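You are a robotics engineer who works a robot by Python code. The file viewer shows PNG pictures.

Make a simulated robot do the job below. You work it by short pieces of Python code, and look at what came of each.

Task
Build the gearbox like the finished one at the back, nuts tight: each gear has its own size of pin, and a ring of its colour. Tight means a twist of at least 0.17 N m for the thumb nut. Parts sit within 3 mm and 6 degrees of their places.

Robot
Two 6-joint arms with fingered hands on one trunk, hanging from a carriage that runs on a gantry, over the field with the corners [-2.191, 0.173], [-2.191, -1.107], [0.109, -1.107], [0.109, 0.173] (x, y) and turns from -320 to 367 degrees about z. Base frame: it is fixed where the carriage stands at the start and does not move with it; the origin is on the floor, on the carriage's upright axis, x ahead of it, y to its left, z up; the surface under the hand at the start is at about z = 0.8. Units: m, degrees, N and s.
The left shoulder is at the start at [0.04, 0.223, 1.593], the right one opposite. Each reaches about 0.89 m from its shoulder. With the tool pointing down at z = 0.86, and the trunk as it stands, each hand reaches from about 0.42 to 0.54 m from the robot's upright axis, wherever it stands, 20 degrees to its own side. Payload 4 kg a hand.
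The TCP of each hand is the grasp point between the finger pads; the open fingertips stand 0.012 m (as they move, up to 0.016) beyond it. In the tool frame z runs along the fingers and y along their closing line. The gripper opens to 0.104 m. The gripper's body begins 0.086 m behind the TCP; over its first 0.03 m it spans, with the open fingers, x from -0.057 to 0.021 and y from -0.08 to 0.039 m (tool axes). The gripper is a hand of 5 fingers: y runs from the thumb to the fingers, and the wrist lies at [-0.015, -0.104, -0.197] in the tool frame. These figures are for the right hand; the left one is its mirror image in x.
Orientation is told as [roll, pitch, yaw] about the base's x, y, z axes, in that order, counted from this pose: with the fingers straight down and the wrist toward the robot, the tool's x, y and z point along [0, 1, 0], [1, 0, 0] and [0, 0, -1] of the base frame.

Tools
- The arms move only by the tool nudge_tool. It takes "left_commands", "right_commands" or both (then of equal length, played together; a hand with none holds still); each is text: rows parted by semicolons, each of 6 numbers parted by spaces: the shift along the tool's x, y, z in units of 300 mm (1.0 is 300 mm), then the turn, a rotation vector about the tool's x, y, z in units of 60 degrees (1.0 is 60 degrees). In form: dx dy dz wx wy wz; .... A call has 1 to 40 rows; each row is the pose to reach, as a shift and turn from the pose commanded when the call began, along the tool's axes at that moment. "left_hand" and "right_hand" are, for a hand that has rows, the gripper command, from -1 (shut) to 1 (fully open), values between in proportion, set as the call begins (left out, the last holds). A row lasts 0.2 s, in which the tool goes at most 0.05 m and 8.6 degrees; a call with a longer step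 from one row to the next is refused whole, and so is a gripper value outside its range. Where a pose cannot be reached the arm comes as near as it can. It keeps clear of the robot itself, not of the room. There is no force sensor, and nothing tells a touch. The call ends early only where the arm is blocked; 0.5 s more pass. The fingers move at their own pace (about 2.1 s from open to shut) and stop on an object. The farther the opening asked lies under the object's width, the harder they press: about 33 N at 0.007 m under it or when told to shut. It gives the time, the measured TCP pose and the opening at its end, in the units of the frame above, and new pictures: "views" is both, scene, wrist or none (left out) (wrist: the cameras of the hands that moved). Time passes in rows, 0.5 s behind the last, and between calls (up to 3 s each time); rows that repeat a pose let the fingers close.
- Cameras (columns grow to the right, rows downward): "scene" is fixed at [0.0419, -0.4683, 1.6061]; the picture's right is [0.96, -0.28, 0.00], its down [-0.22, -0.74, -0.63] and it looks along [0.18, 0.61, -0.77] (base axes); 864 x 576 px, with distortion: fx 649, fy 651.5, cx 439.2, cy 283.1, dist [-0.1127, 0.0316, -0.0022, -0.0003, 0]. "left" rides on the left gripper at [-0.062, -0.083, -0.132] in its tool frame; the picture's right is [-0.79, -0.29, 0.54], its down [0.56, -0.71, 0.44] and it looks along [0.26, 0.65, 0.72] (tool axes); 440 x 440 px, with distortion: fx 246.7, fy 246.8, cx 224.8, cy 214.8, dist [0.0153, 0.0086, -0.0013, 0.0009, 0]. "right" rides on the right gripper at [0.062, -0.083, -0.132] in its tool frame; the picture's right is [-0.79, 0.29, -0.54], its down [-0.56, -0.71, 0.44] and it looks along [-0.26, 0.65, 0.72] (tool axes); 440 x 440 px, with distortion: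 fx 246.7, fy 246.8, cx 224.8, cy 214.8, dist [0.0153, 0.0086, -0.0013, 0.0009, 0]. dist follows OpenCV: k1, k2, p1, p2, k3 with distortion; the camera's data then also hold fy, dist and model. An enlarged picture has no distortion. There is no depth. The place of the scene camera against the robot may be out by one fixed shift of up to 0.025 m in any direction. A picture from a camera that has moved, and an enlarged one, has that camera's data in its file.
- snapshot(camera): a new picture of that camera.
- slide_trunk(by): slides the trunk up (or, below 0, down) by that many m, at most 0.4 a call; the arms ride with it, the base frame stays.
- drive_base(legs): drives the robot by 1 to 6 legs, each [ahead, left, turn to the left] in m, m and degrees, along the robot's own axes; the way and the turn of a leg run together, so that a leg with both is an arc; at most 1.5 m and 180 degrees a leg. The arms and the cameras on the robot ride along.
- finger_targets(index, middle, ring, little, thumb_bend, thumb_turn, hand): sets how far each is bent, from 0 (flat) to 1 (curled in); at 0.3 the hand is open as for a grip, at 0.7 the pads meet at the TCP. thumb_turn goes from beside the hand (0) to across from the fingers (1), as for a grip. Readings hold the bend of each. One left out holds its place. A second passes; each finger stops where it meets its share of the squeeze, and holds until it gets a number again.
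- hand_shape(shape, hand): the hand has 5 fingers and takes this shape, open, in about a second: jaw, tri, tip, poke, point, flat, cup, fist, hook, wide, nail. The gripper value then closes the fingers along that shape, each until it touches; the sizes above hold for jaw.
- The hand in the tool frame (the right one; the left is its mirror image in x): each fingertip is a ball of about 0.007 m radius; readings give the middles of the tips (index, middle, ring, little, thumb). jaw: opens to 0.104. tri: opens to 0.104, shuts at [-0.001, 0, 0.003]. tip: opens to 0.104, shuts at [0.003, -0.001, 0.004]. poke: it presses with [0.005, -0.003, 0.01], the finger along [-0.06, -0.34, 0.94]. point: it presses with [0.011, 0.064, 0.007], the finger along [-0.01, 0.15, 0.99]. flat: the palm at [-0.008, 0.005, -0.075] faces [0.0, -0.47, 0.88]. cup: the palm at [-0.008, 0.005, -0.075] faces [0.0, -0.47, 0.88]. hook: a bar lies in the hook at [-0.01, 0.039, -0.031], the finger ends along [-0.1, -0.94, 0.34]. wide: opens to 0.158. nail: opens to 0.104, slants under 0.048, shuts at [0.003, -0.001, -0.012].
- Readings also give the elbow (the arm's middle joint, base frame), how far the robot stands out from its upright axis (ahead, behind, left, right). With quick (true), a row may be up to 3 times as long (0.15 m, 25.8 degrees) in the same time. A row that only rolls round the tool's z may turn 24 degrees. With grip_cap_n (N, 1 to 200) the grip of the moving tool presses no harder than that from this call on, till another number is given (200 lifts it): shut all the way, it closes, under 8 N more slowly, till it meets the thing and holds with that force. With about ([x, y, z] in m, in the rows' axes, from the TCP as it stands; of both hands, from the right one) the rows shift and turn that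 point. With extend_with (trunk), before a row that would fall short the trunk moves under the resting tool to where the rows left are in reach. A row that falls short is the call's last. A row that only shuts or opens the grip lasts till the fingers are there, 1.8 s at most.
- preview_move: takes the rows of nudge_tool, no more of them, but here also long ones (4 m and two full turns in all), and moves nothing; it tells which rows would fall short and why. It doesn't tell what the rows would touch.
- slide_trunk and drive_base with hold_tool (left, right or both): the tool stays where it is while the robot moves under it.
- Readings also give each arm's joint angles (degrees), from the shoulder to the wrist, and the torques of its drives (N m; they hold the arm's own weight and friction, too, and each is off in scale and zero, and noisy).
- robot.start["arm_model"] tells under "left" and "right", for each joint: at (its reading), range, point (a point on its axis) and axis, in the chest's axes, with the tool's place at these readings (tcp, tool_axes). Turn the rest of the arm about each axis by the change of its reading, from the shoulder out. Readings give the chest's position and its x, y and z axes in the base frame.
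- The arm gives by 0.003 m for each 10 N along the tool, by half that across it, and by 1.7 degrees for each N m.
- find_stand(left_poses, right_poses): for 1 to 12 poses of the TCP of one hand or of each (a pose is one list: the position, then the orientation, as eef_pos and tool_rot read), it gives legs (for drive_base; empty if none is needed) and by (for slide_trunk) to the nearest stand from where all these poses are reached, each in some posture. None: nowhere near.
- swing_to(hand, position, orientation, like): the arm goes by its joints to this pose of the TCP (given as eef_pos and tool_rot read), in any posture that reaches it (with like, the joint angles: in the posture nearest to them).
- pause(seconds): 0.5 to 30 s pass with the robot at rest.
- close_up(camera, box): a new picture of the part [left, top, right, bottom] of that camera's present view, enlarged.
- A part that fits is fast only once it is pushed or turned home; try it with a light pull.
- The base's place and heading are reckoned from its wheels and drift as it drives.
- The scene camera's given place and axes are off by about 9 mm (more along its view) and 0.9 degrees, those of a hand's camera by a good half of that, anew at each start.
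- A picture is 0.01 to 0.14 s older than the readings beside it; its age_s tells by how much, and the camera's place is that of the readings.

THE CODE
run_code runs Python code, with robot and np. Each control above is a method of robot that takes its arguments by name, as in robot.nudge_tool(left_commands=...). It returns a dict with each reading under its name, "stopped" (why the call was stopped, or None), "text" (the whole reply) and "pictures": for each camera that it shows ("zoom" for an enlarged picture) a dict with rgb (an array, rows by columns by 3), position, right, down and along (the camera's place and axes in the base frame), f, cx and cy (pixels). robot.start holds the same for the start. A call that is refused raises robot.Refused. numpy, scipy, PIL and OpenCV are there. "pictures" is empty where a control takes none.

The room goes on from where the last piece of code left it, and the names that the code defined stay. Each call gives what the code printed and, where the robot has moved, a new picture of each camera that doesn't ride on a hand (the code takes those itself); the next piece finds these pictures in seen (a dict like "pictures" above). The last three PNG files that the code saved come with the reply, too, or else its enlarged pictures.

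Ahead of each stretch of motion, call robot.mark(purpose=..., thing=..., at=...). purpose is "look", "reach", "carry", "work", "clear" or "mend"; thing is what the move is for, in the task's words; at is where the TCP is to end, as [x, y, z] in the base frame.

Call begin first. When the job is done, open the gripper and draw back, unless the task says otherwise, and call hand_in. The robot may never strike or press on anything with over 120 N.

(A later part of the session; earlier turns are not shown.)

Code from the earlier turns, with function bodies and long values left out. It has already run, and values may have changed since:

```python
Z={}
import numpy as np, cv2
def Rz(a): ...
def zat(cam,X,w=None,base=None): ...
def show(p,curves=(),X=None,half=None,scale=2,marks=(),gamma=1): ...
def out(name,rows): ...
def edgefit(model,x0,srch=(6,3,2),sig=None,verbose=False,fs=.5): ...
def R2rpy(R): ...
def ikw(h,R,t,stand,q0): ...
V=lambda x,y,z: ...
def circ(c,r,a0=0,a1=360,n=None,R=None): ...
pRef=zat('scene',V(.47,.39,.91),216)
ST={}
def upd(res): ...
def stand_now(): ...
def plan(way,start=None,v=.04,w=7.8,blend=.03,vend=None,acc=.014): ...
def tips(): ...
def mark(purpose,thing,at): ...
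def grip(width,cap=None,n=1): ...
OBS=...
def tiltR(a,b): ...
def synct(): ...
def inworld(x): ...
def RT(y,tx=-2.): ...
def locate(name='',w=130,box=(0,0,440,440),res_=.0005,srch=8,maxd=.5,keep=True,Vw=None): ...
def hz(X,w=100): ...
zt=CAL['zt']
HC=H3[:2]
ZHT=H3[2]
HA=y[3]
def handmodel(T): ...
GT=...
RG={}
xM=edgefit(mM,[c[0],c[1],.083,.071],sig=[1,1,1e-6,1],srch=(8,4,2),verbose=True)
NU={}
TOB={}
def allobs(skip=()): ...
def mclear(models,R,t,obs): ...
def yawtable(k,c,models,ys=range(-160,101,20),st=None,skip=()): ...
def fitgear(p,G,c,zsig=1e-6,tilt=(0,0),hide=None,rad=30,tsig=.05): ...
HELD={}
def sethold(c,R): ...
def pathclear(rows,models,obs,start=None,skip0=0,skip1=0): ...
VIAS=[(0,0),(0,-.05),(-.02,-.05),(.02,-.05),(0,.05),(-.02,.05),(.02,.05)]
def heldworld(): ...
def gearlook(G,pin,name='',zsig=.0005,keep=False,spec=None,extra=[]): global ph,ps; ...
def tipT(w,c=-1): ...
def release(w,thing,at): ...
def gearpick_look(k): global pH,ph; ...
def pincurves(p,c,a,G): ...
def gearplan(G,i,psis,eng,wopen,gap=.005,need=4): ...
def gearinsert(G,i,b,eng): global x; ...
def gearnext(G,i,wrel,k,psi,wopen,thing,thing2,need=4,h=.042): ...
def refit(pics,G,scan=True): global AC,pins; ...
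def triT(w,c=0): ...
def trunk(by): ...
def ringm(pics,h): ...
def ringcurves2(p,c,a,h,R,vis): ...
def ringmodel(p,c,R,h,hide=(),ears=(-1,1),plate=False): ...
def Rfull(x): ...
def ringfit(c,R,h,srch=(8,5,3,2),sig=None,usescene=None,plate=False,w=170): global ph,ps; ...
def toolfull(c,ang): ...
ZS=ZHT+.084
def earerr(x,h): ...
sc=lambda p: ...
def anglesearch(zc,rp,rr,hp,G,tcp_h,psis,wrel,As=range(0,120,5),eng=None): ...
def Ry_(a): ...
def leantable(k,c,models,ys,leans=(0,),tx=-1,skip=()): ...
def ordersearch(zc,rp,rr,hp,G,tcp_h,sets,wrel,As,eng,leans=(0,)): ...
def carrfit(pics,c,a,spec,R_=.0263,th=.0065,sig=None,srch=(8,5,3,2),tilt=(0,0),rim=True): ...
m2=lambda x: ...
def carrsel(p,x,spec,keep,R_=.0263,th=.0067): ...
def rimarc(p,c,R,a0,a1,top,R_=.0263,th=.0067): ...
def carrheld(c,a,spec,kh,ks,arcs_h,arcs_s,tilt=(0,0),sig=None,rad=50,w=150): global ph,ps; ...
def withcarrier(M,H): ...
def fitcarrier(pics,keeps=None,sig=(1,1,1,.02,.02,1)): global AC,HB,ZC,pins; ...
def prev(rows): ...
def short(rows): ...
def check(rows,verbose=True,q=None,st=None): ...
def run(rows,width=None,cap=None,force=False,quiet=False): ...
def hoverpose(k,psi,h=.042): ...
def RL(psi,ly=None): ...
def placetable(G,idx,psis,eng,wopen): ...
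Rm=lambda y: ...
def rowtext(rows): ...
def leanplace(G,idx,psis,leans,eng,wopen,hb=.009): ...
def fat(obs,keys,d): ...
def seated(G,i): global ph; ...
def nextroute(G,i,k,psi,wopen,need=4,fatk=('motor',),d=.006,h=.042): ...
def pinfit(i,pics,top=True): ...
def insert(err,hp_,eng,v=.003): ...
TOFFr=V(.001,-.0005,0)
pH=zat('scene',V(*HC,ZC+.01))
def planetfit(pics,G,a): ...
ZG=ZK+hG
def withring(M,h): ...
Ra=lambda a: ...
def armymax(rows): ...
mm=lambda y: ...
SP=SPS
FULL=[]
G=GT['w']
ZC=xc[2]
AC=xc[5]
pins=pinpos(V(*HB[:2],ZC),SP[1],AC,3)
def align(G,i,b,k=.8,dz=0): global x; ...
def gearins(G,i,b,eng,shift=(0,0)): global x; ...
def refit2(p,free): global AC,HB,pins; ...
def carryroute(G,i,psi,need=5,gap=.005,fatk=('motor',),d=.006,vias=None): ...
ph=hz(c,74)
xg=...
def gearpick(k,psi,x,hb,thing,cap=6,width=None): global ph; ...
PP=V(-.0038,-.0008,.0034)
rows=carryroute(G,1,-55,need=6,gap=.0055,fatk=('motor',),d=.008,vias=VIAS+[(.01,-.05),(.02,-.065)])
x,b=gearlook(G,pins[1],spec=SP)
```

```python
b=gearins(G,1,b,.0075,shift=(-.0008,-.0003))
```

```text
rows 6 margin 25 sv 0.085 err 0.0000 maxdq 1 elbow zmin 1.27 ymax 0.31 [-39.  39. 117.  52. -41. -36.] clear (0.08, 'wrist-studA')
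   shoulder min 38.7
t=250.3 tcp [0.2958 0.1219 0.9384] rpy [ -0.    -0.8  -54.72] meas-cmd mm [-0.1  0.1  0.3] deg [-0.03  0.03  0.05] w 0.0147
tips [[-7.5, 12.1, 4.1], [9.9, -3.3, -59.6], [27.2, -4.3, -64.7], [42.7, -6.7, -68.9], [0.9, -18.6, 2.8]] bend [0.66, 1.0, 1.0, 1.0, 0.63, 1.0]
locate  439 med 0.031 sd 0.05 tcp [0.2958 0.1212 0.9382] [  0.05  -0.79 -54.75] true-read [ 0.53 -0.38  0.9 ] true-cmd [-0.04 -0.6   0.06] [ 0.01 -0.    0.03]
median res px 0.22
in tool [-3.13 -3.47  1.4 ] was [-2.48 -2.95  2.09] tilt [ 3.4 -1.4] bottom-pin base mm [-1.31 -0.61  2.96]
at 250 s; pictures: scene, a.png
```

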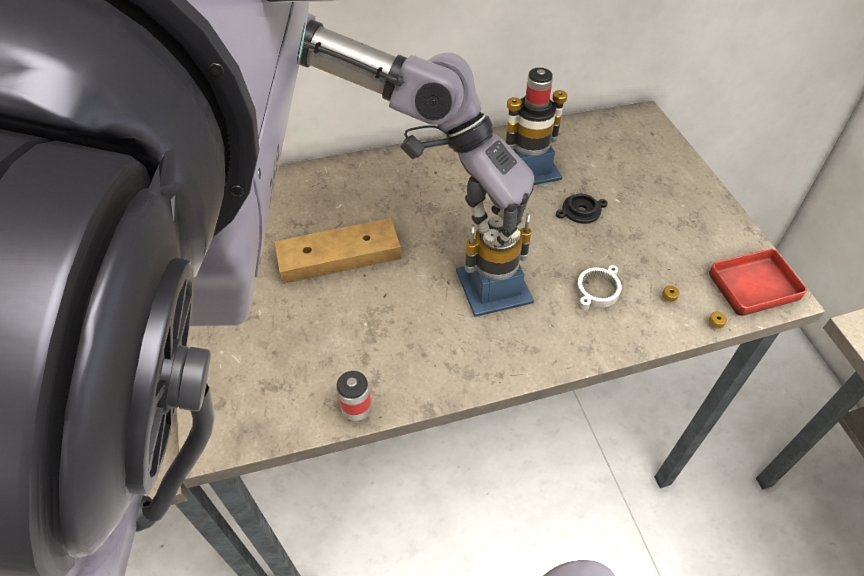

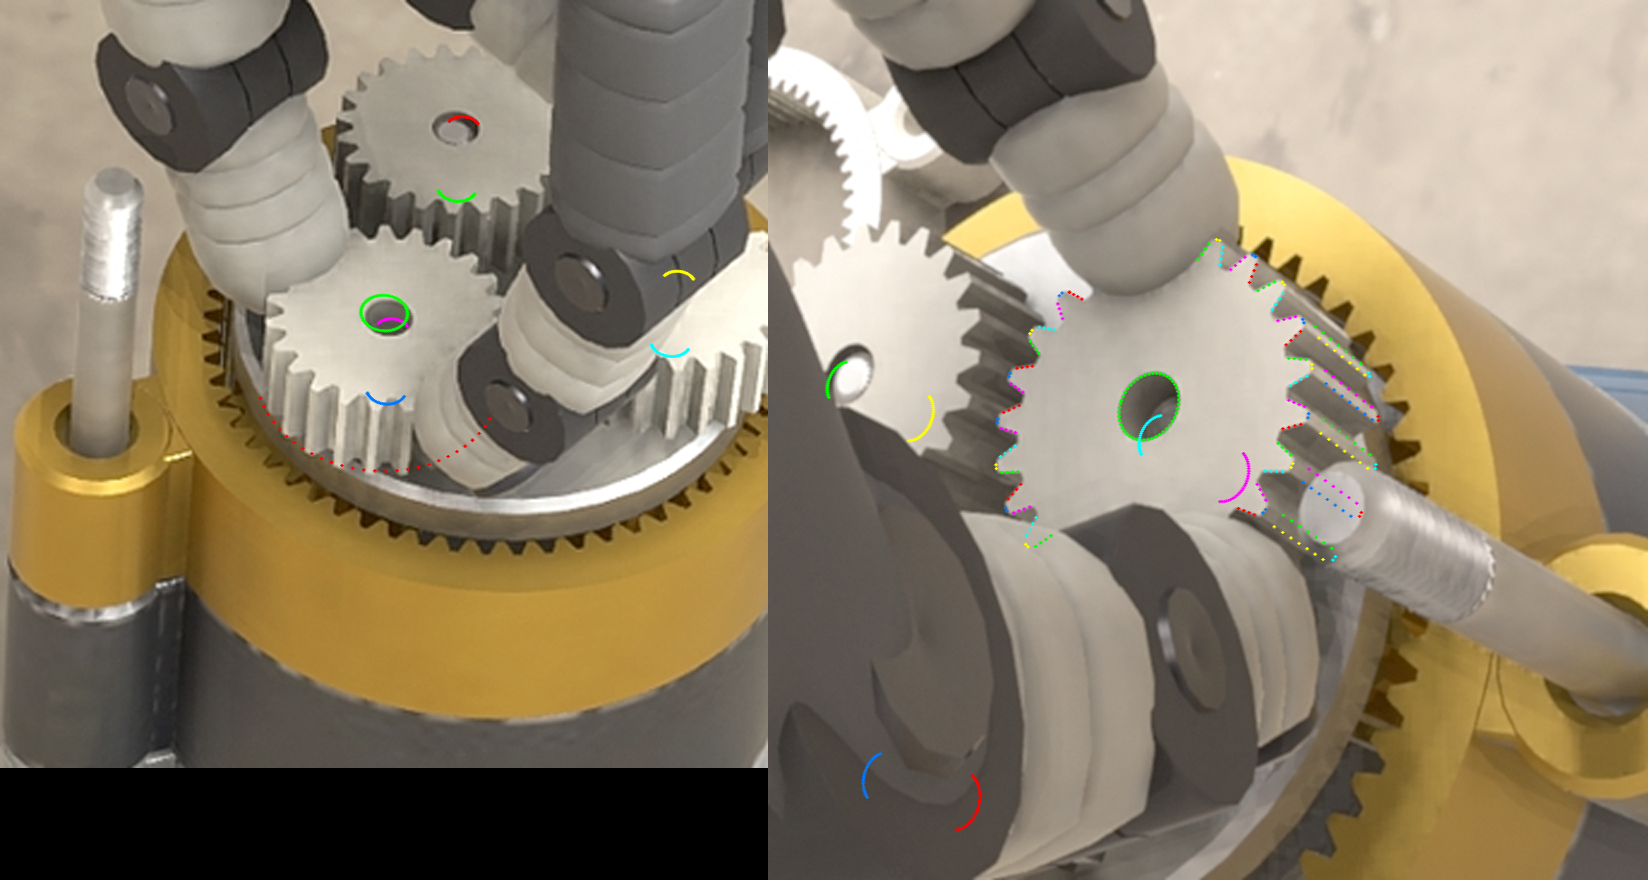

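```python
synct(); release(.026,'white gear',ST['cmd'][1]+[0,0,.05]); seated(G,1)
FULL.append(1); OBS['pin1']=(pins[1][:2],G['ro'],ZC+G['h'])
hW=.016; cW=RG['ringW']['c'].copy(); aW=RG['ringW']['a']; ZW=ZG+hW
yawtable('ringW',V(cW[0],cW[1],zt+.0135),[handmodel(triT(84,-1))],range(-140,101,10))
stt={k:OBS[k] for k in ('studA','studB')}
print([(y,mclear([handmodel(triT(76,-.5)),handmodel(triT(64,-.5))],RT(y,-2),V(*HC,ZG+.0135),stt)[0]) for y in range(-140,101,10)])
cC=RG['cover']['c']
for dz in (0,-.05,-.11):
    s_=list(stand_now()); s_[3]+=dz; print('trunk',dz); yawtable('cover',V(cC[0],cC[1],zt+.013),[handmodel(triT(64,-1))],range(-140,121,10),st=s_)
    for n in ('n1','n2'): yawtable(n,V(*NU[n][:2],zt+.018),[handmodel(triT(36,-1))],range(-140,121,20),st=s_)
```

```text
rows 1 margin 27 sv 0.087 err 0.0000 maxdq 0 elbow zmin 1.27 ymax 0.30 [-39.  39. 117.  52. -41. -36.] clear (0.08, 'wrist-studA')
   shoulder min 38.5
t=252.0 tcp [0.2959 0.122  0.9385] rpy [ -0.    -0.8  -54.72] meas-cmd mm [0.1 0.8 0.3] deg [-0.04  0.03  0.02] w 0.0229
tips [[-6.6, 18.8, 4.6], [9.7, -4.2, -48.1], [26.2, -6.2, -55.7], [41.6, -8.8, -61.2], [-0.1, -22.1, 3.0]] bend [0.6, 0.93, 0.95, 0.96, 0.61, 1.0]
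locate  395 med 0.028 sd 0.05 tcp [0.2959 0.1212 0.938 ] [  0.06  -0.77 -54.75] true-read [ 0.51 -0.41  0.63] true-cmd [ 0.08 -0.   -0.17] [ 0.02  0.   -0.01]
median res px 0.23
seated top-pin base [-1.2265 -0.8749 10.128 ] [ 0.2511 -0.0788]
ringW:  -90:[m30 s24 c61] -80:[m41 s50 c64] -70:[m41 s65 c54] -60:[m41 s75 c46] -50:[m40 s79 c39] -40:[m38 s80 c35] -30:[m35 s81 c34] -20:[m33 s81 c38] -10:[m30 s78 c39] 0:[m28 s68 c42] 10:[m26 s62 c48] 20:[m24 s65 c47] 30:[m23 s72 c48] 40:[m21 s79 c53] 50:[m20 s84 c60] 60:[m19 s85 c63] 70:[m18 s80 c64] 80:[m18 s69 c60] 90:[m18 s54 c58] 100:[m17 s31 c58]
[(-140, 9), (-130, 15), (-120, 13), (-110, 11), (-100, 8), (-90, 6), (-80, 3), (-70, 2), (-60, 4), (-50, 7), (-40, 8), (-30, 1), (-20, -6), (-10, -7), (0, -10), (10, -8), (20, -5), (30, 2), (40, 9), (50, 14), (60, 12), (70, 10), (80, 8), (90, 5), (100, 3)]
trunk 0
cover:  -20:[m36 s28 c12] -10:[m43 s38 c15] 0:[m45 s44 c20] 10:[m44 s49 c27] 20:[m41 s50 c29] 30:[m38 s49 c28] 40:[m36 s52 c24] 50:[m33 s52 c23] 60:[m28 s47 c25] 70:[m19 s33 c28]
n1:  -40:[m33 s35 c23] -20:[m29 s59 c28] 0:[m25 s44 c39] 20:[m22 s38 c52] 40:[m15 s28 c55]
n2: 
trunk -0.05
cover:  -50:[m28 s17 c25] -40:[m45 s45 c17] -30:[m53 s55 c13] -20:[m55 s59 c12] -10:[m53 s63 c15] 0:[m50 s70 c20] 10:[m47 s78 c27] 20:[m45 s85 c29] 30:[m43 s89 c28] 40:[m42 s92 c24] 50:[m40 s93 c23] 60:[m39 s90 c25] 70:[m38 s83 c28] 80:[m37 s72 c25] 90:[m32 s57 c20] 100:[m20 s32 c18]
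n1:  -60:[m37 s54 c19] -40:[m34 s81 c23] -20:[m29 s95 c28] 0:[m25 s83 c39] 20:[m22 s75 c52] 40:[m19 s75 c55] 60:[m17 s55 c49]
n2:  -40:[m27 s42 c31] -20:[m23 s68 c38] 0:[m19 s50 c49] 20:[m17 s40 c43]
trunk -0.11
cover:  -70:[m38 s33 c28] -60:[m47 s53 c29] -50:[m56 s66 c25] -40:[m63 s72 c17] -30:[m59 s74 c13] -20:[m56 s76 c12] -10:[m54 s81 c15] 0:[m53 s90 c20] 10:[m52 s101 c27] 20:[m50 s112 c29] 30:[m47 s119 c28] 40:[m45 s121 c24] 50:[m43 s121 c23] 60:[m39 s119 c25] 70:[m34 s113 c28] 80:[m29 s106 c25] 90:[m24 s96 c20] 100:[m20 s83 c18] 110:[m16 s67 c19] 120:[m13 s47 c23]
n1:  -80:[m32 s61 c21] -60:[m38 s92 c19] -40:[m35 s110 c23] -20:[m30 s121 c28] 0:[m25 s114 c39] 20:[m21 s105 c52] 40:[m18 s104 c55] 60:[m16 s94 c49] 80:[m16 s67 c42]
n2:  -60:[m31 s61 c29] -40:[m28 s92 c31] -20:[m23 s112 c38] 0:[m19 s92 c49] 20:[m15 s82 c43] 40:[m13 s71 c38] 60:[m12 s32 c40]
at 252 s; pictures: scene, b.png
```

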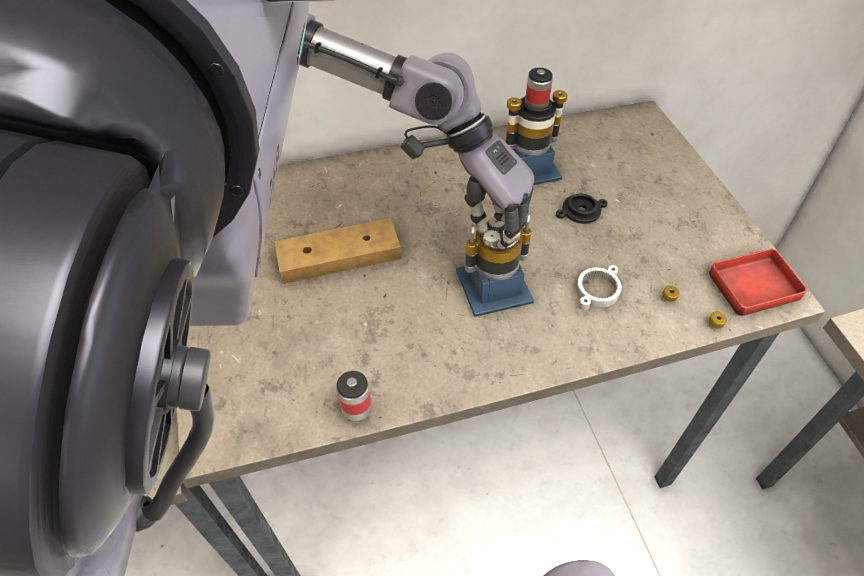

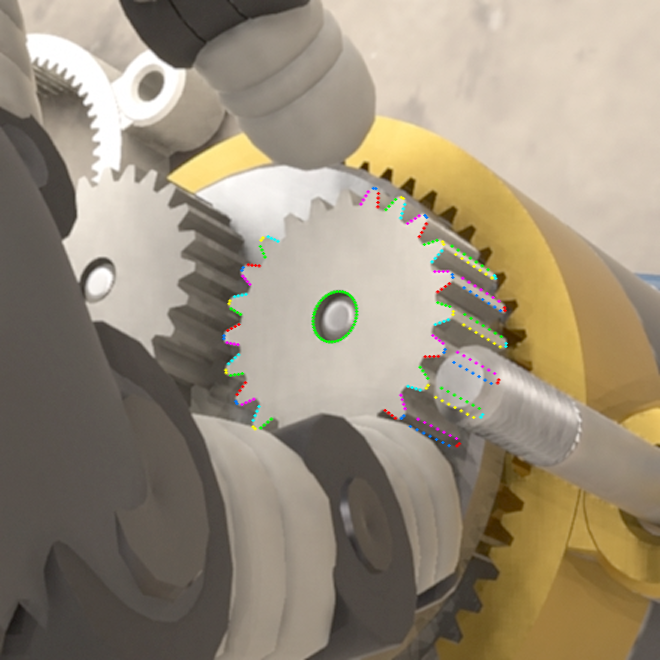

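```python
def sweep(c,dz,ys):
    s_=list(stand_now()); s_[3]+=dz; out_=[]
    for y0,seq in ((-40,range(-40,-181,-10)),(-40,range(-40,141,10))):
        q=np.array([-39,39,117,52,-41,-36.])
        for y in seq:
            R=RT(y,-1); q,e,mg,sv,P=ikw('left',R,c,s_,q)
            if e>1e-4 or q[1]<-10.5: break
            out_.append((y,int(mg),int(sv*1e3)))
    out_=sorted(set(out_)); print('dz',dz,'range',out_[0][0],out_[-1][0],'min sv',min((o[2],o[0]) for o in out_[2:-2]),'min margin',min((o[1],o[0]) for o in out_[2:-2]))
for k in ('studA','studB'):
    for dz in (.08,.04,0,-.05,-.1): print(k,end=' '); sweep(V(*OBS[k][0],ZHT+.092),dz,None)
print('motor'); 
for dz in (.08,0,-.05): sweep(V(*HC,ZHT+.16),dz,None)
print(xM)
out('a.png',[[show(Z['n1'],[],NU['n1'],110,4),show(Z['cover'],[],cC,220,2)],[show(pRef,[],V(.47,.39,.96),220,2),show(Z['motor'],[],V(*xM[:2],zt+.04),220,2)]])
```

```text
studA dz 0.08 range -160 140 min sv (75, 10) min margin (11, -140)
studA dz 0.04 range -150 130 min sv (78, -60) min margin (11, 110)
studA dz 0 range -150 110 min sv (66, -80) min margin (14, 80)
studA dz -0.05 range -60 100 min sv (28, -40) min margin (6, -40)
studA Traceback (most recent call last):
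  File "code180", line 11, in <module>
    for dz in (.08,.04,0,-.05,-.1): print(k,end=' '); sweep(V(*OBS[k][0],ZHT+.092),dz,None)
                                                      ~~~~~^^^^^^^^^^^^^^^^^^^^^^^^^^^^^^^^
  File "code180", line 9, in sweep
    out_=sorted(set(out_)); print('dz',dz,'range',out_[0][0],out_[-1][0],'min sv',min((o[2],o[0]) for o in out_[2:-2]),'min margin',min((o[1],o[0]) for o in out_[2:-2]))
                                                  ~~~~^^^
IndexError: list index out of range
at 252 s; pictures: none, as the robot has not moved
```

```python
for dz in (.04,0,-.05): print('studB',end=' '); sweep(V(*OBS['studB'][0],ZHT+.092),dz,None)
print('motor')
for dz in (.08,0): sweep(V(*HC,ZHT+.16),dz,None)
print(xM)
out('a.png',[[show(Z['n1'],[],NU['n1'],110,4),show(Z['cover'],[],cC,220,2)],[show(pRef,[],V(.47,.39,.96),220,2),show(Z['motor'],[],V(*xM[:2],zt+.04),220,2)]])
```

```text
studB dz 0.04 range -140 130 min sv (90, -50) min margin (10, 110)
studB dz 0 range -140 110 min sv (84, -60) min margin (16, 90)
studB dz -0.05 range -140 100 min sv (57, -70) min margin (16, 80)
motor
dz 0.08 range -140 120 min sv (80, -70) min margin (12, 100)
dz 0 range -60 100 min sv (20, -40) min margin (10, -40)
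[ 0.0488 -0.0312  0.083   0.0691]
at 252 s; pictures: a.png
```

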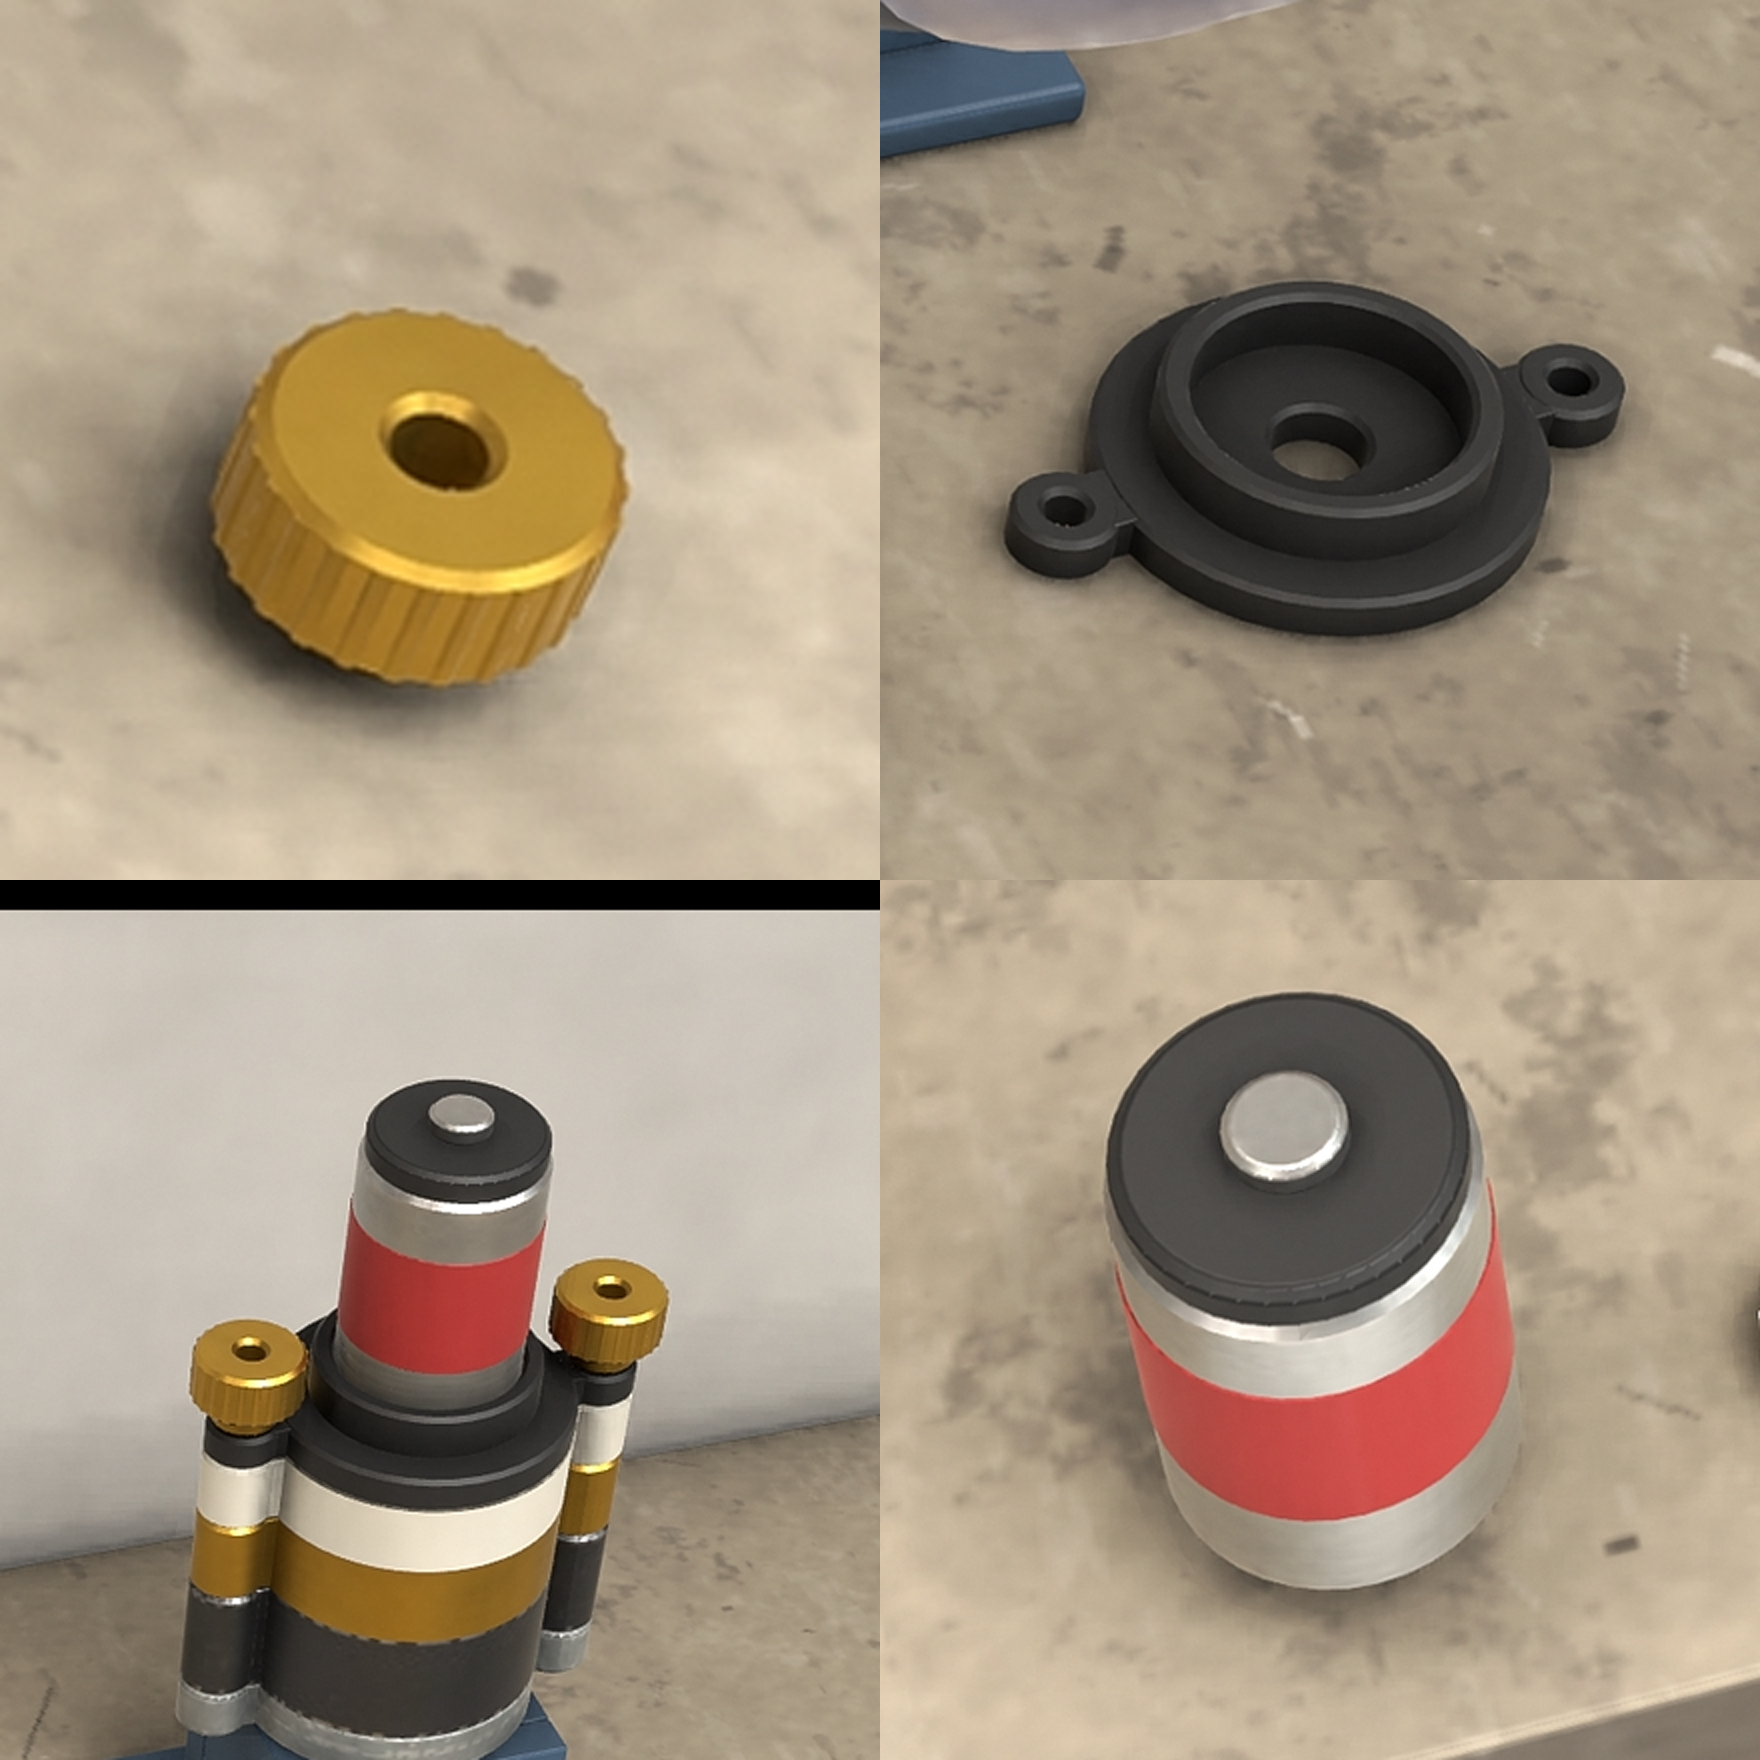

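```python
synct(); R,t=ST['cmd']; top=V(t[0]+.02,t[1]+.012,ZS+.035)
rows0=plan([(V(t[0],t[1],t[2]+.03),R,.022),(top,RT(-45,-2),.03)],blend=.012)
print(pathclear(rows0,[handmodel(tipT(26))],stt), mclear([handmodel(triT(104))],*rows0[-1],OBS))
for psq in (50,45,-45):
    psp=psq+np.degrees(aW); Rg=RT(psp,-2); goal=V(cW[0],cW[1],zt+.042)-Rg@TOFFr
    rows=plan([(V(.42,.125,top[2]-.005),RT(-45+(psp+45)*.7,-2),.04),(goal+[0,0,.04],Rg,.035),(goal,Rg,.015)],start=rows0[-1],blend=[.04,.025])
    check(rows0+rows+[(Rg,goal-[0,0,.029])]); print(psp,pathclear(rows,[handmodel(triT(104)),handmodel(triT(84))],allobs(),start=rows0[-1]))
```

```text
(6, 'studA', 0) (39, 'studB')
rows 28 margin 19 sv 0.064 err 0.0000 maxdq 12 elbow zmin 1.15 ymax 0.35 [ 19.  -4.  35. -45. -69. 122.] clear (0.087, 'wrist-studA')
   shoulder min -4.3
83.65676817444361 (18, 'ringW', 21)
rows 27 margin 19 sv 0.067 err 0.0000 maxdq 11 elbow zmin 1.15 ymax 0.35 [ 17.  -3.  38. -47. -67. 118.] clear (0.087, 'wrist-studA')
   shoulder min -4.3
78.65676817444361 (18, 'ringW', 20)
rows 17 margin 20 sv 0.067 err 0.0000 maxdq 10 elbow zmin 1.15 ymax 0.35 [ -2.   8.  70.   9. -29.  -0.] clear (-0.009, 'arm-studB')
   shoulder min 7.8
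-11.34323182555638 (9, 'studB', 4)
at 252 s; pictures: none, as the robot has not moved
```

```python
mark('clear','white gear',top); run(rows0)
psp=47+np.degrees(aW); Rg=RT(psp,-2); goal=V(cW[0],cW[1],zt+.042)-Rg@TOFFr; mark('reach','white ring',goal-[0,0,.029])
upd(robot.hand_shape(shape='tri',hand='left'))
locate('',keep=False); pw=hz(V(*HC,ZC+.01),120)
rows=plan([(V(.42,.125,top[2]-.005),RT(-45+(psp+45)*.7,-2),.04),(goal+[0,0,.04],Rg,.035),(goal,Rg,.012)],blend=[.04,.025])
run(rows,width=.084); tips(); locate('overW',keep=True); pH=zat('scene',V(*HC,ZC+.01))
ph=hz(cW,170); ps=Z['ringW']
m=lambda x:[(p,q) for p in (ph,ps) for q in ringmodel(p,x[:3],Rz(x[3]),x[4],hide=([(psp+128-33.7,50)] if p is ph else []),ears=((1,) if p is ph else (-1,1)))]
xr=edgefit(m,[*cW,aW,.016],srch=(8,5,3,2),verbose=True); print(xr[:3],(xr[2]-zt)*1e3,np.degrees(xr[3]),xr[4]*1e3)
out('a.png',[[show(pH,[circ(V(*HC,ZG),.035)],V(*HC,ZC),220,1.9,gamma=.8),show(ph,[q for p,q in m(xr) if p is ph],scale=2,gamma=.8)]])
```

```text
rows 5 margin 20 sv 0.067 err 0.0000 maxdq 10 elbow zmin 1.27 ymax 0.35 [-45.  49. 124.  40. -32.  -8.] clear (0.087, 'wrist-studA')
   shoulder min 40.0
t=253.4 tcp [0.3156 0.1341 0.9897] rpy [ -0.4   -2.1  -45.12] meas-cmd mm [-0.3  0.9 -0.9] deg [-0.35  0.21 -0.14] w 0.0229
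locate  439 med 0.030 sd 0.06 tcp [0.3156 0.1333 0.99  ] [ -0.24  -2.05 -45.31] true-read [ 0.35 -0.07 -0.9 ] true-cmd [-0.25  0.09 -0.64] [-0.2   0.13 -0.32]
rows 22 margin 19 sv 0.069 err 0.0000 maxdq 9 elbow zmin 1.15 ymax 0.34 [ 14.  -4.  49. -45. -74. 113.] clear (0.099, 'wrist-studB')
   shoulder min -4.3
t=259.3 tcp [0.4683 0.0777 0.844 ] rpy [ 0.2  -1.9  80.78] meas-cmd mm [-0.7  0.4  0.4] deg [-0.07  0.21  0.13] w 0.0836
tips [[-9.8, 48.5, 4.0], [10.1, 48.5, 3.5], [26.2, -6.9, -55.9], [42.1, -10.5, -62.5], [0.8, -49.7, 3.8]] bend [0.37, 0.38, 0.95, 0.96, 0.38, 0.99]
locate overW 848 med 0.024 sd 0.02 tcp [0.4663 0.0776 0.8429] [ 0.28 -1.92 80.58] true-read [-0.32  0.39 -0.19] true-cmd [-2.69  0.2  -0.74] [-0.03  0.29 -0.07]
median res px 0.28
[0.4679 0.0771 0.8175] 15.910995838016362 33.691250850284206 16.01558526972945
at 259 s; pictures: scene, a.png
```

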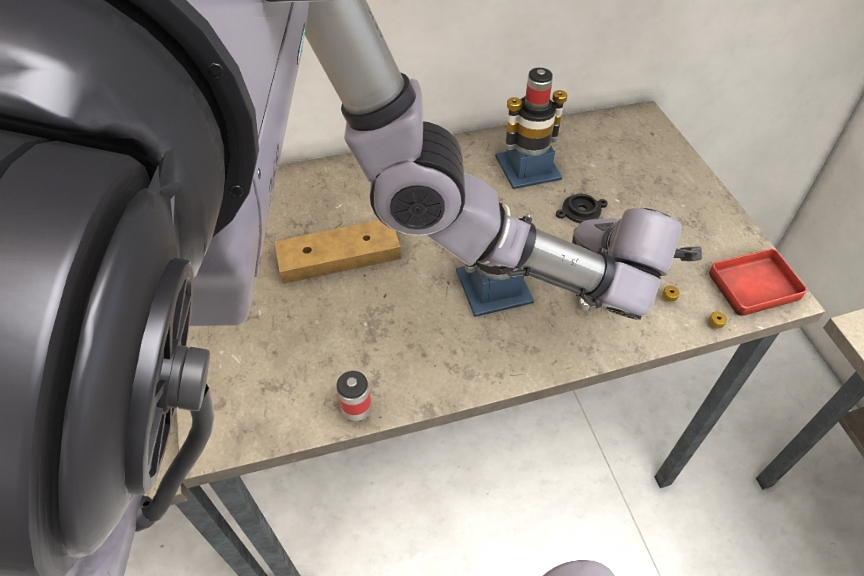

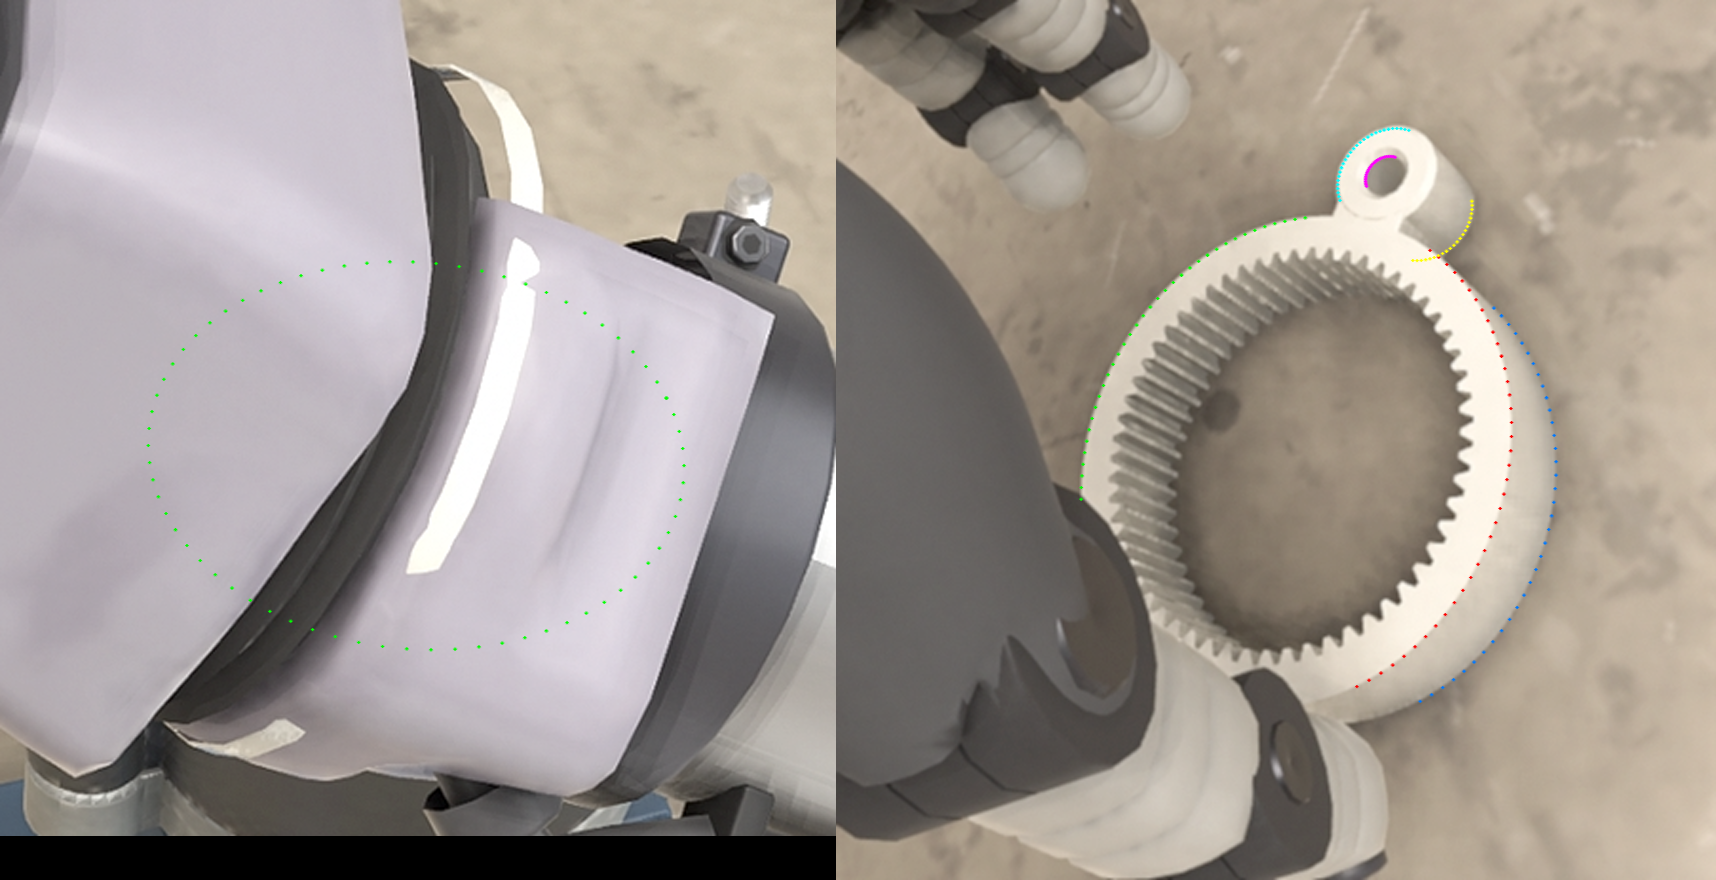

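```python
cW=xr[:3]; aW=xr[3]; synct(); g=V(cW[0],cW[1],zt+.0132)-Rg@TOFFr
run(plan([(g+[0,0,.016],Rg,.012),(g,Rg,.009)],blend=.008)); grip(0,cap=20); tips(); locate('',keep=False)
x=ringfit(cW,Rz(aW),hW,sig=[1,1,.0003,.01,.01,1]); print((x[:3]-cW)*1e3)
y,cv=planetfit([pw],G,AC)
```

```text
rows 4 margin 19 sv 0.068 err 0.0000 maxdq 4 elbow zmin 1.17 ymax 0.01 [ 18.  -4.  37. -46. -68. 119.] clear (0.099, 'wrist-earB')
   shoulder min -3.9
t=260.5 tcp [0.4701 0.0773 0.8139] rpy [-0.3  -1.7  80.58] meas-cmd mm [ 1.2 -0.1 -0.9] deg [-0.34 -0.25 -0.09] w 0.0836
rows 1 margin 19 sv 0.068 err 0.0000 maxdq 0 elbow zmin 1.18 ymax 0.01 [ 18.  -4.  37. -46. -68. 119.] clear (0.099, 'wrist-earB')
   shoulder min -3.5
t=261.8 tcp [0.4697 0.0774 0.8134] rpy [-0.3  -1.7  80.58] meas-cmd mm [ 0.8  0.  -1.4] deg [-0.34 -0.25 -0.09] w 0.0659
tips [[-8.7, 39.4, 4.4], [9.9, 39.8, 3.5], [26.2, -6.9, -55.9], [42.1, -10.5, -62.5], [-0.8, -42.2, 2.7]] bend [0.45, 0.44, 0.95, 0.96, 0.45, 0.99]
locate  742 med 0.031 sd 0.02 tcp [0.4694 0.0767 0.8151] [-0.22 -1.82 80.57] true-read [-0.46 -1.66  1.53] true-cmd [ 0.47 -0.69  0.3 ] [-0.22 -0.19 -0.09]
median res px 0.17
ring [0.4676 0.0759 0.8175] [ 0.01  0.14 33.65] in tool [ 1.64 -1.04 -2.46]
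[-0.2704 -1.1894  0.0202]
median res px 0.21
planet centre-HC [-0.1195 -0.5137] top-ZHT 61.23468021574274 87.56912056027778
at 262 s; pictures: scene, a.png
```

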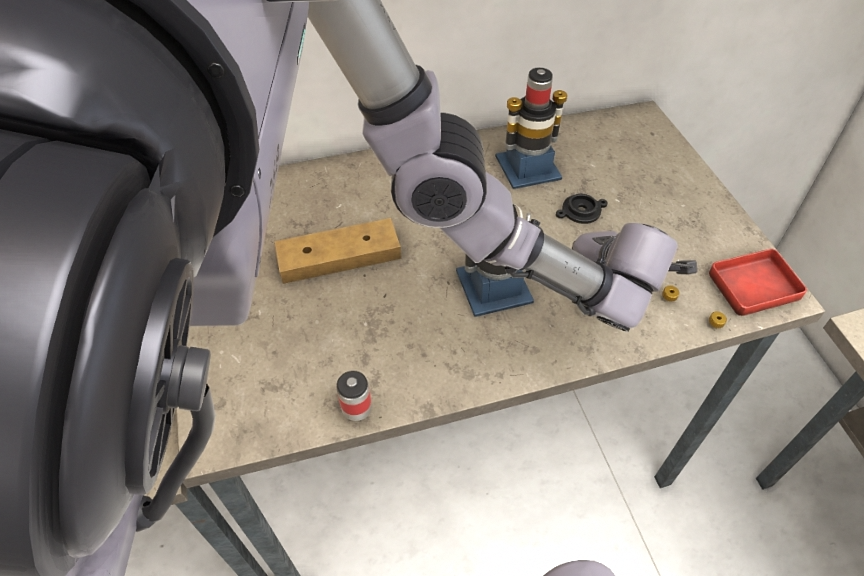

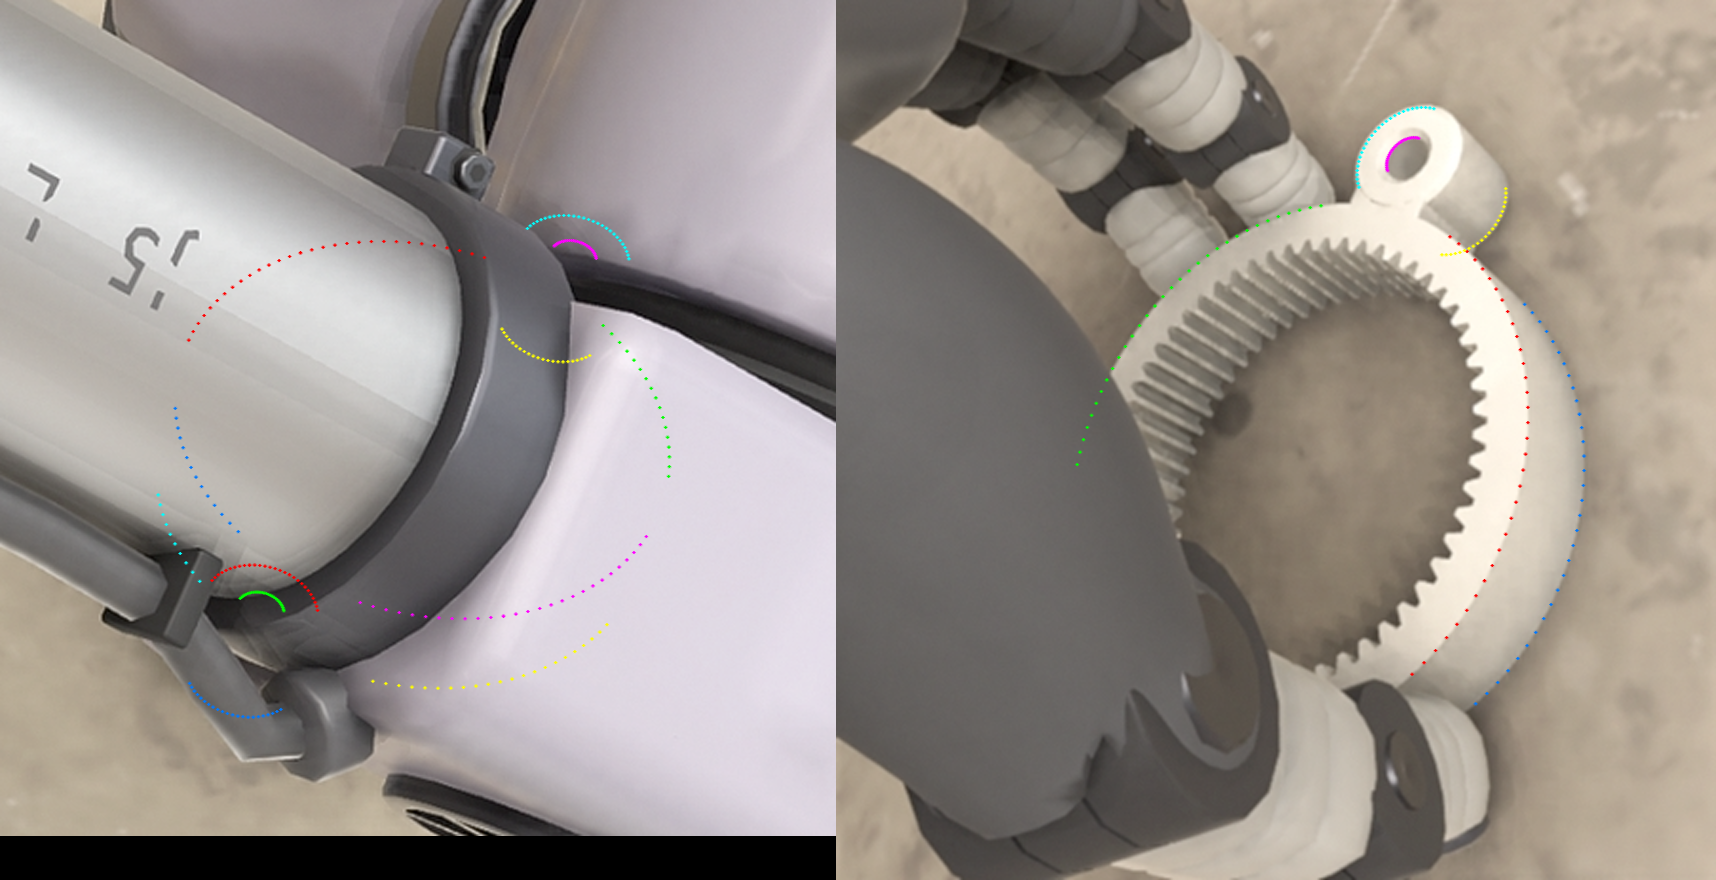

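```python
sethold(x[:3],Rfull(x)); synct()
for k in ('ringW','ringW1','ringW-1'): TOB.pop(k)
Mh=withring(handmodel(np.array(ST['rd']['left_fingertips'])*1e3),hW)
goal,Rg=toolfull(V(*HC,ZS+.005+hW),np.degrees(HA)); print(goal,R2rpy(Rg)); R0,t0=ST['cmd']; Ra=lambda a:toolfull(V(0,0,0),a)[1]
rows=plan([(t0+[0,0,.04],R0,.02),(V(.445,.095,.965),Ra(22),.04),(V(.36,.12,goal[2]+.018),Ra(6),.04),(goal+[0,0,.015],Rg,.025),(goal,Rg,.006)],blend=[.03,.04,.03,.008])
check(rows); pc=pathclear(rows,[Mh],allobs(),skip1=3); print([mclear([Mh],*r,allobs()) for r in rows],pc); assert pc[0]>=12
mark('carry','white ring',goal-[0,0,ZS+.005-ZG]); run(rows); tips(); locate('',keep=False)
c,tl=heldworld(); x=ringfit(c,ST['true'][0]@HELD['R'],hW,sig=[1,1,.0007,.02,.02,1]); earerr(x,hW); print('held was',HELD['c']*1e3)
```

```text
[0.3097 0.1307 0.9742] [-0.3594 -1.8295 46.8469]
rows 12 margin 19 sv 0.077 err 0.0000 maxdq 13 elbow zmin 1.15 ymax 0.08 [-30.  -2. 116. -37. -68.  68.] clear (0.101, 'wrist-earB')
   shoulder min -4.2
[(61, 'earB'), (61, 'earB'), (61, 'earB'), (56, 'studB'), (54, 'studB'), (35, 'studB'), (15, 'studB'), (30, 'studB'), (23, 'studA'), (18, 'studA'), (11, 'studA'), (6, 'studA')] (15, 'studB', 6)
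rows 12 margin 19 sv 0.077 err 0.0000 maxdq 13 elbow zmin 1.15 ymax 0.08 [-30.  -2. 116. -37. -68.  68.] clear (0.101, 'wrist-earB')
   shoulder min -4.2
t=264.7 tcp [0.3117 0.1319 0.9738] rpy [-0.2  -1.9  46.88] meas-cmd mm [ 2.   1.1 -0.4] deg [0.16 0.07 0.04] w 0.0598
tips [[-8.8, 38.5, 4.0], [10.1, 38.7, 3.8], [26.9, -5.3, -66.0], [42.7, -7.0, -69.8], [0.5, -37.5, 2.8]] bend [0.46, 0.45, 1.0, 1.0, 0.48, 1.0]
locate  686 med 0.034 sd 0.04 tcp [0.3105 0.1317 0.9739] [-0.08 -1.9  46.84] true-read [-1.26 -0.45 -0.01] true-cmd [ 0.8   0.97 -0.33] [0.25 0.16 0.  ]
median res px 0.20
ring [0.3095 0.1328 0.9765] [ 0.23 -0.27 -0.24] in tool [ 1.42  0.19 -2.62]
ear -1 [1.88 1.89 4.68]
ear 1 [1.88 1.64 5.08]
held was [ 1.64   -1.0359 -2.4563]
at 265 s; pictures: scene, a.png
```

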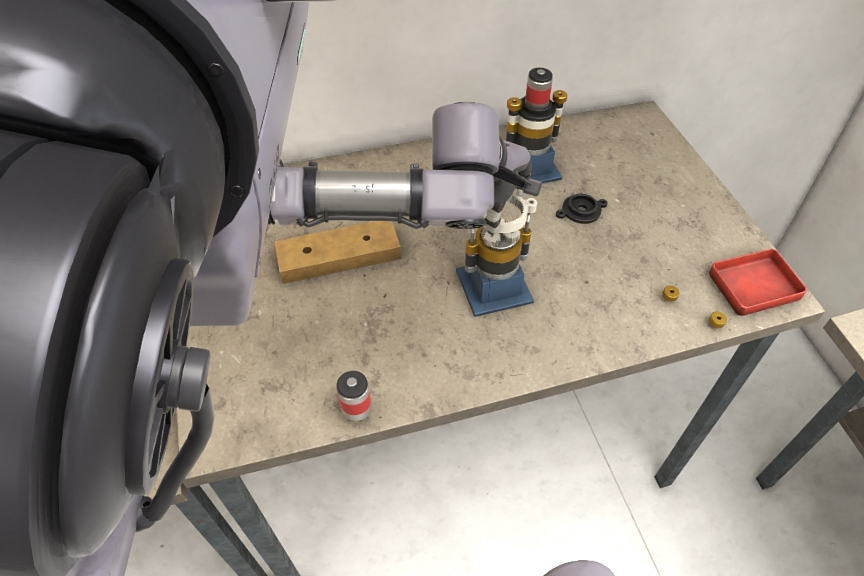

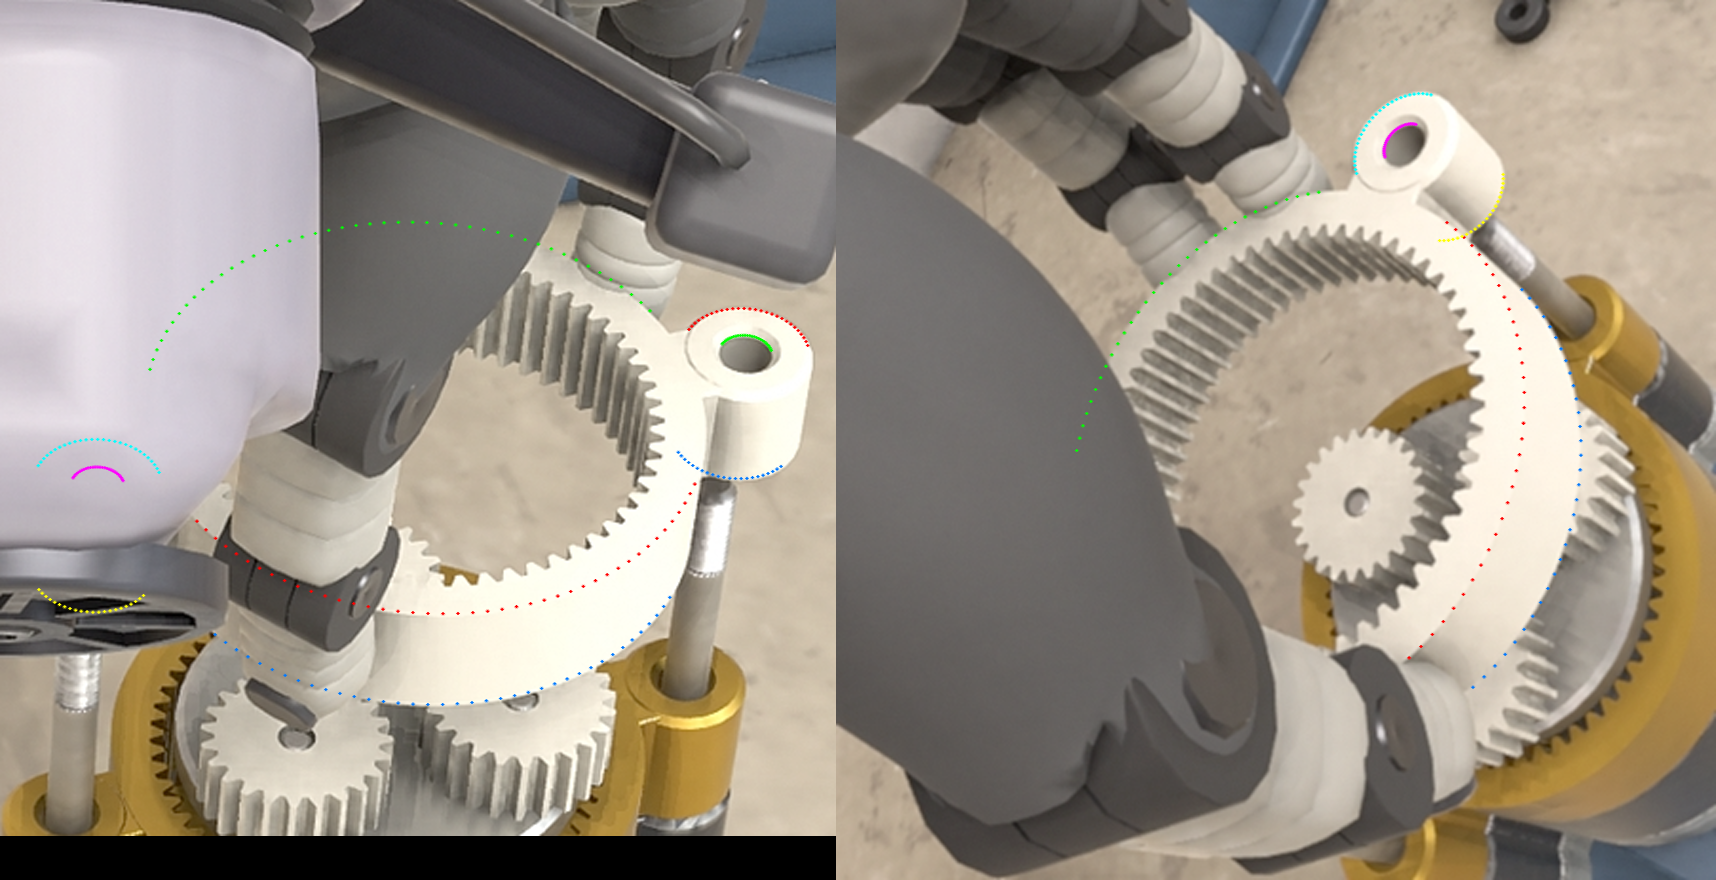

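```python
sethold(x[:3],Rfull(x)); synct(); R,t=ST['cmd']; d=V(-.0018,-.0017,0); zb=x[2]-hW
g=t+d+[0,0,ZC+.010-.005-zb]
rows=plan([(t+d-[0,0,.001],R,.002),(t+d-[0,0,.010],R,.003),(g+[0,0,.009],R,.007),(g,R,.003)],blend=.001); run(rows); tips()
locate('',keep=False); c,tl=heldworld(); x=ringfit(c,ST['true'][0]@HELD['R'],hW,sig=[1,1,.001,.02,.02,1],usescene=([(150,100)],[1])); print('bottom-ZG',(x[2]-hW-ZG)*1e3,(x[:2]-HC)*1e3,'held was',HELD['c']*1e3)
```

```text
rows 9 margin 21 sv 0.115 err 0.0000 maxdq 1 elbow zmin 1.18 ymax 0.08 [-29.  -2. 109. -39. -64.  72.] clear (0.079, 'wrist-studA')
   shoulder min -2.2
t=266.7 tcp [0.3103 0.129  0.943 ] rpy [-0.2  -1.9  47.08] meas-cmd mm [ 1.6 -1.   0.8] deg [-0.09 -0.09  0.23] w 0.055
tips [[-9.0, 36.8, 3.8], [10.8, 38.0, 3.7], [26.9, -5.3, -66.0], [42.7, -7.0, -69.8], [0.3, -36.2, 3.2]] bend [0.47, 0.46, 1.0, 1.0, 0.53, 1.0]
locate  747 med 0.040 sd 0.03 tcp [0.3085 0.1295 0.9436] [-0.16 -1.94 46.88] true-read [-0.93  0.57  0.24] true-cmd [-0.17 -0.49  1.48] [-0.03 -0.08  0.03]
median res px 0.14
ring [0.3078 0.1313 0.9458] [ 0.09 -0.6   0.06] in tool [ 1.74  0.83 -2.11]
bottom-ZG 11.982495518578329 [0.0465 0.2157] held was [ 1.4201  0.1896 -2.6236]
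at 267 s; pictures: scene, a.png
```

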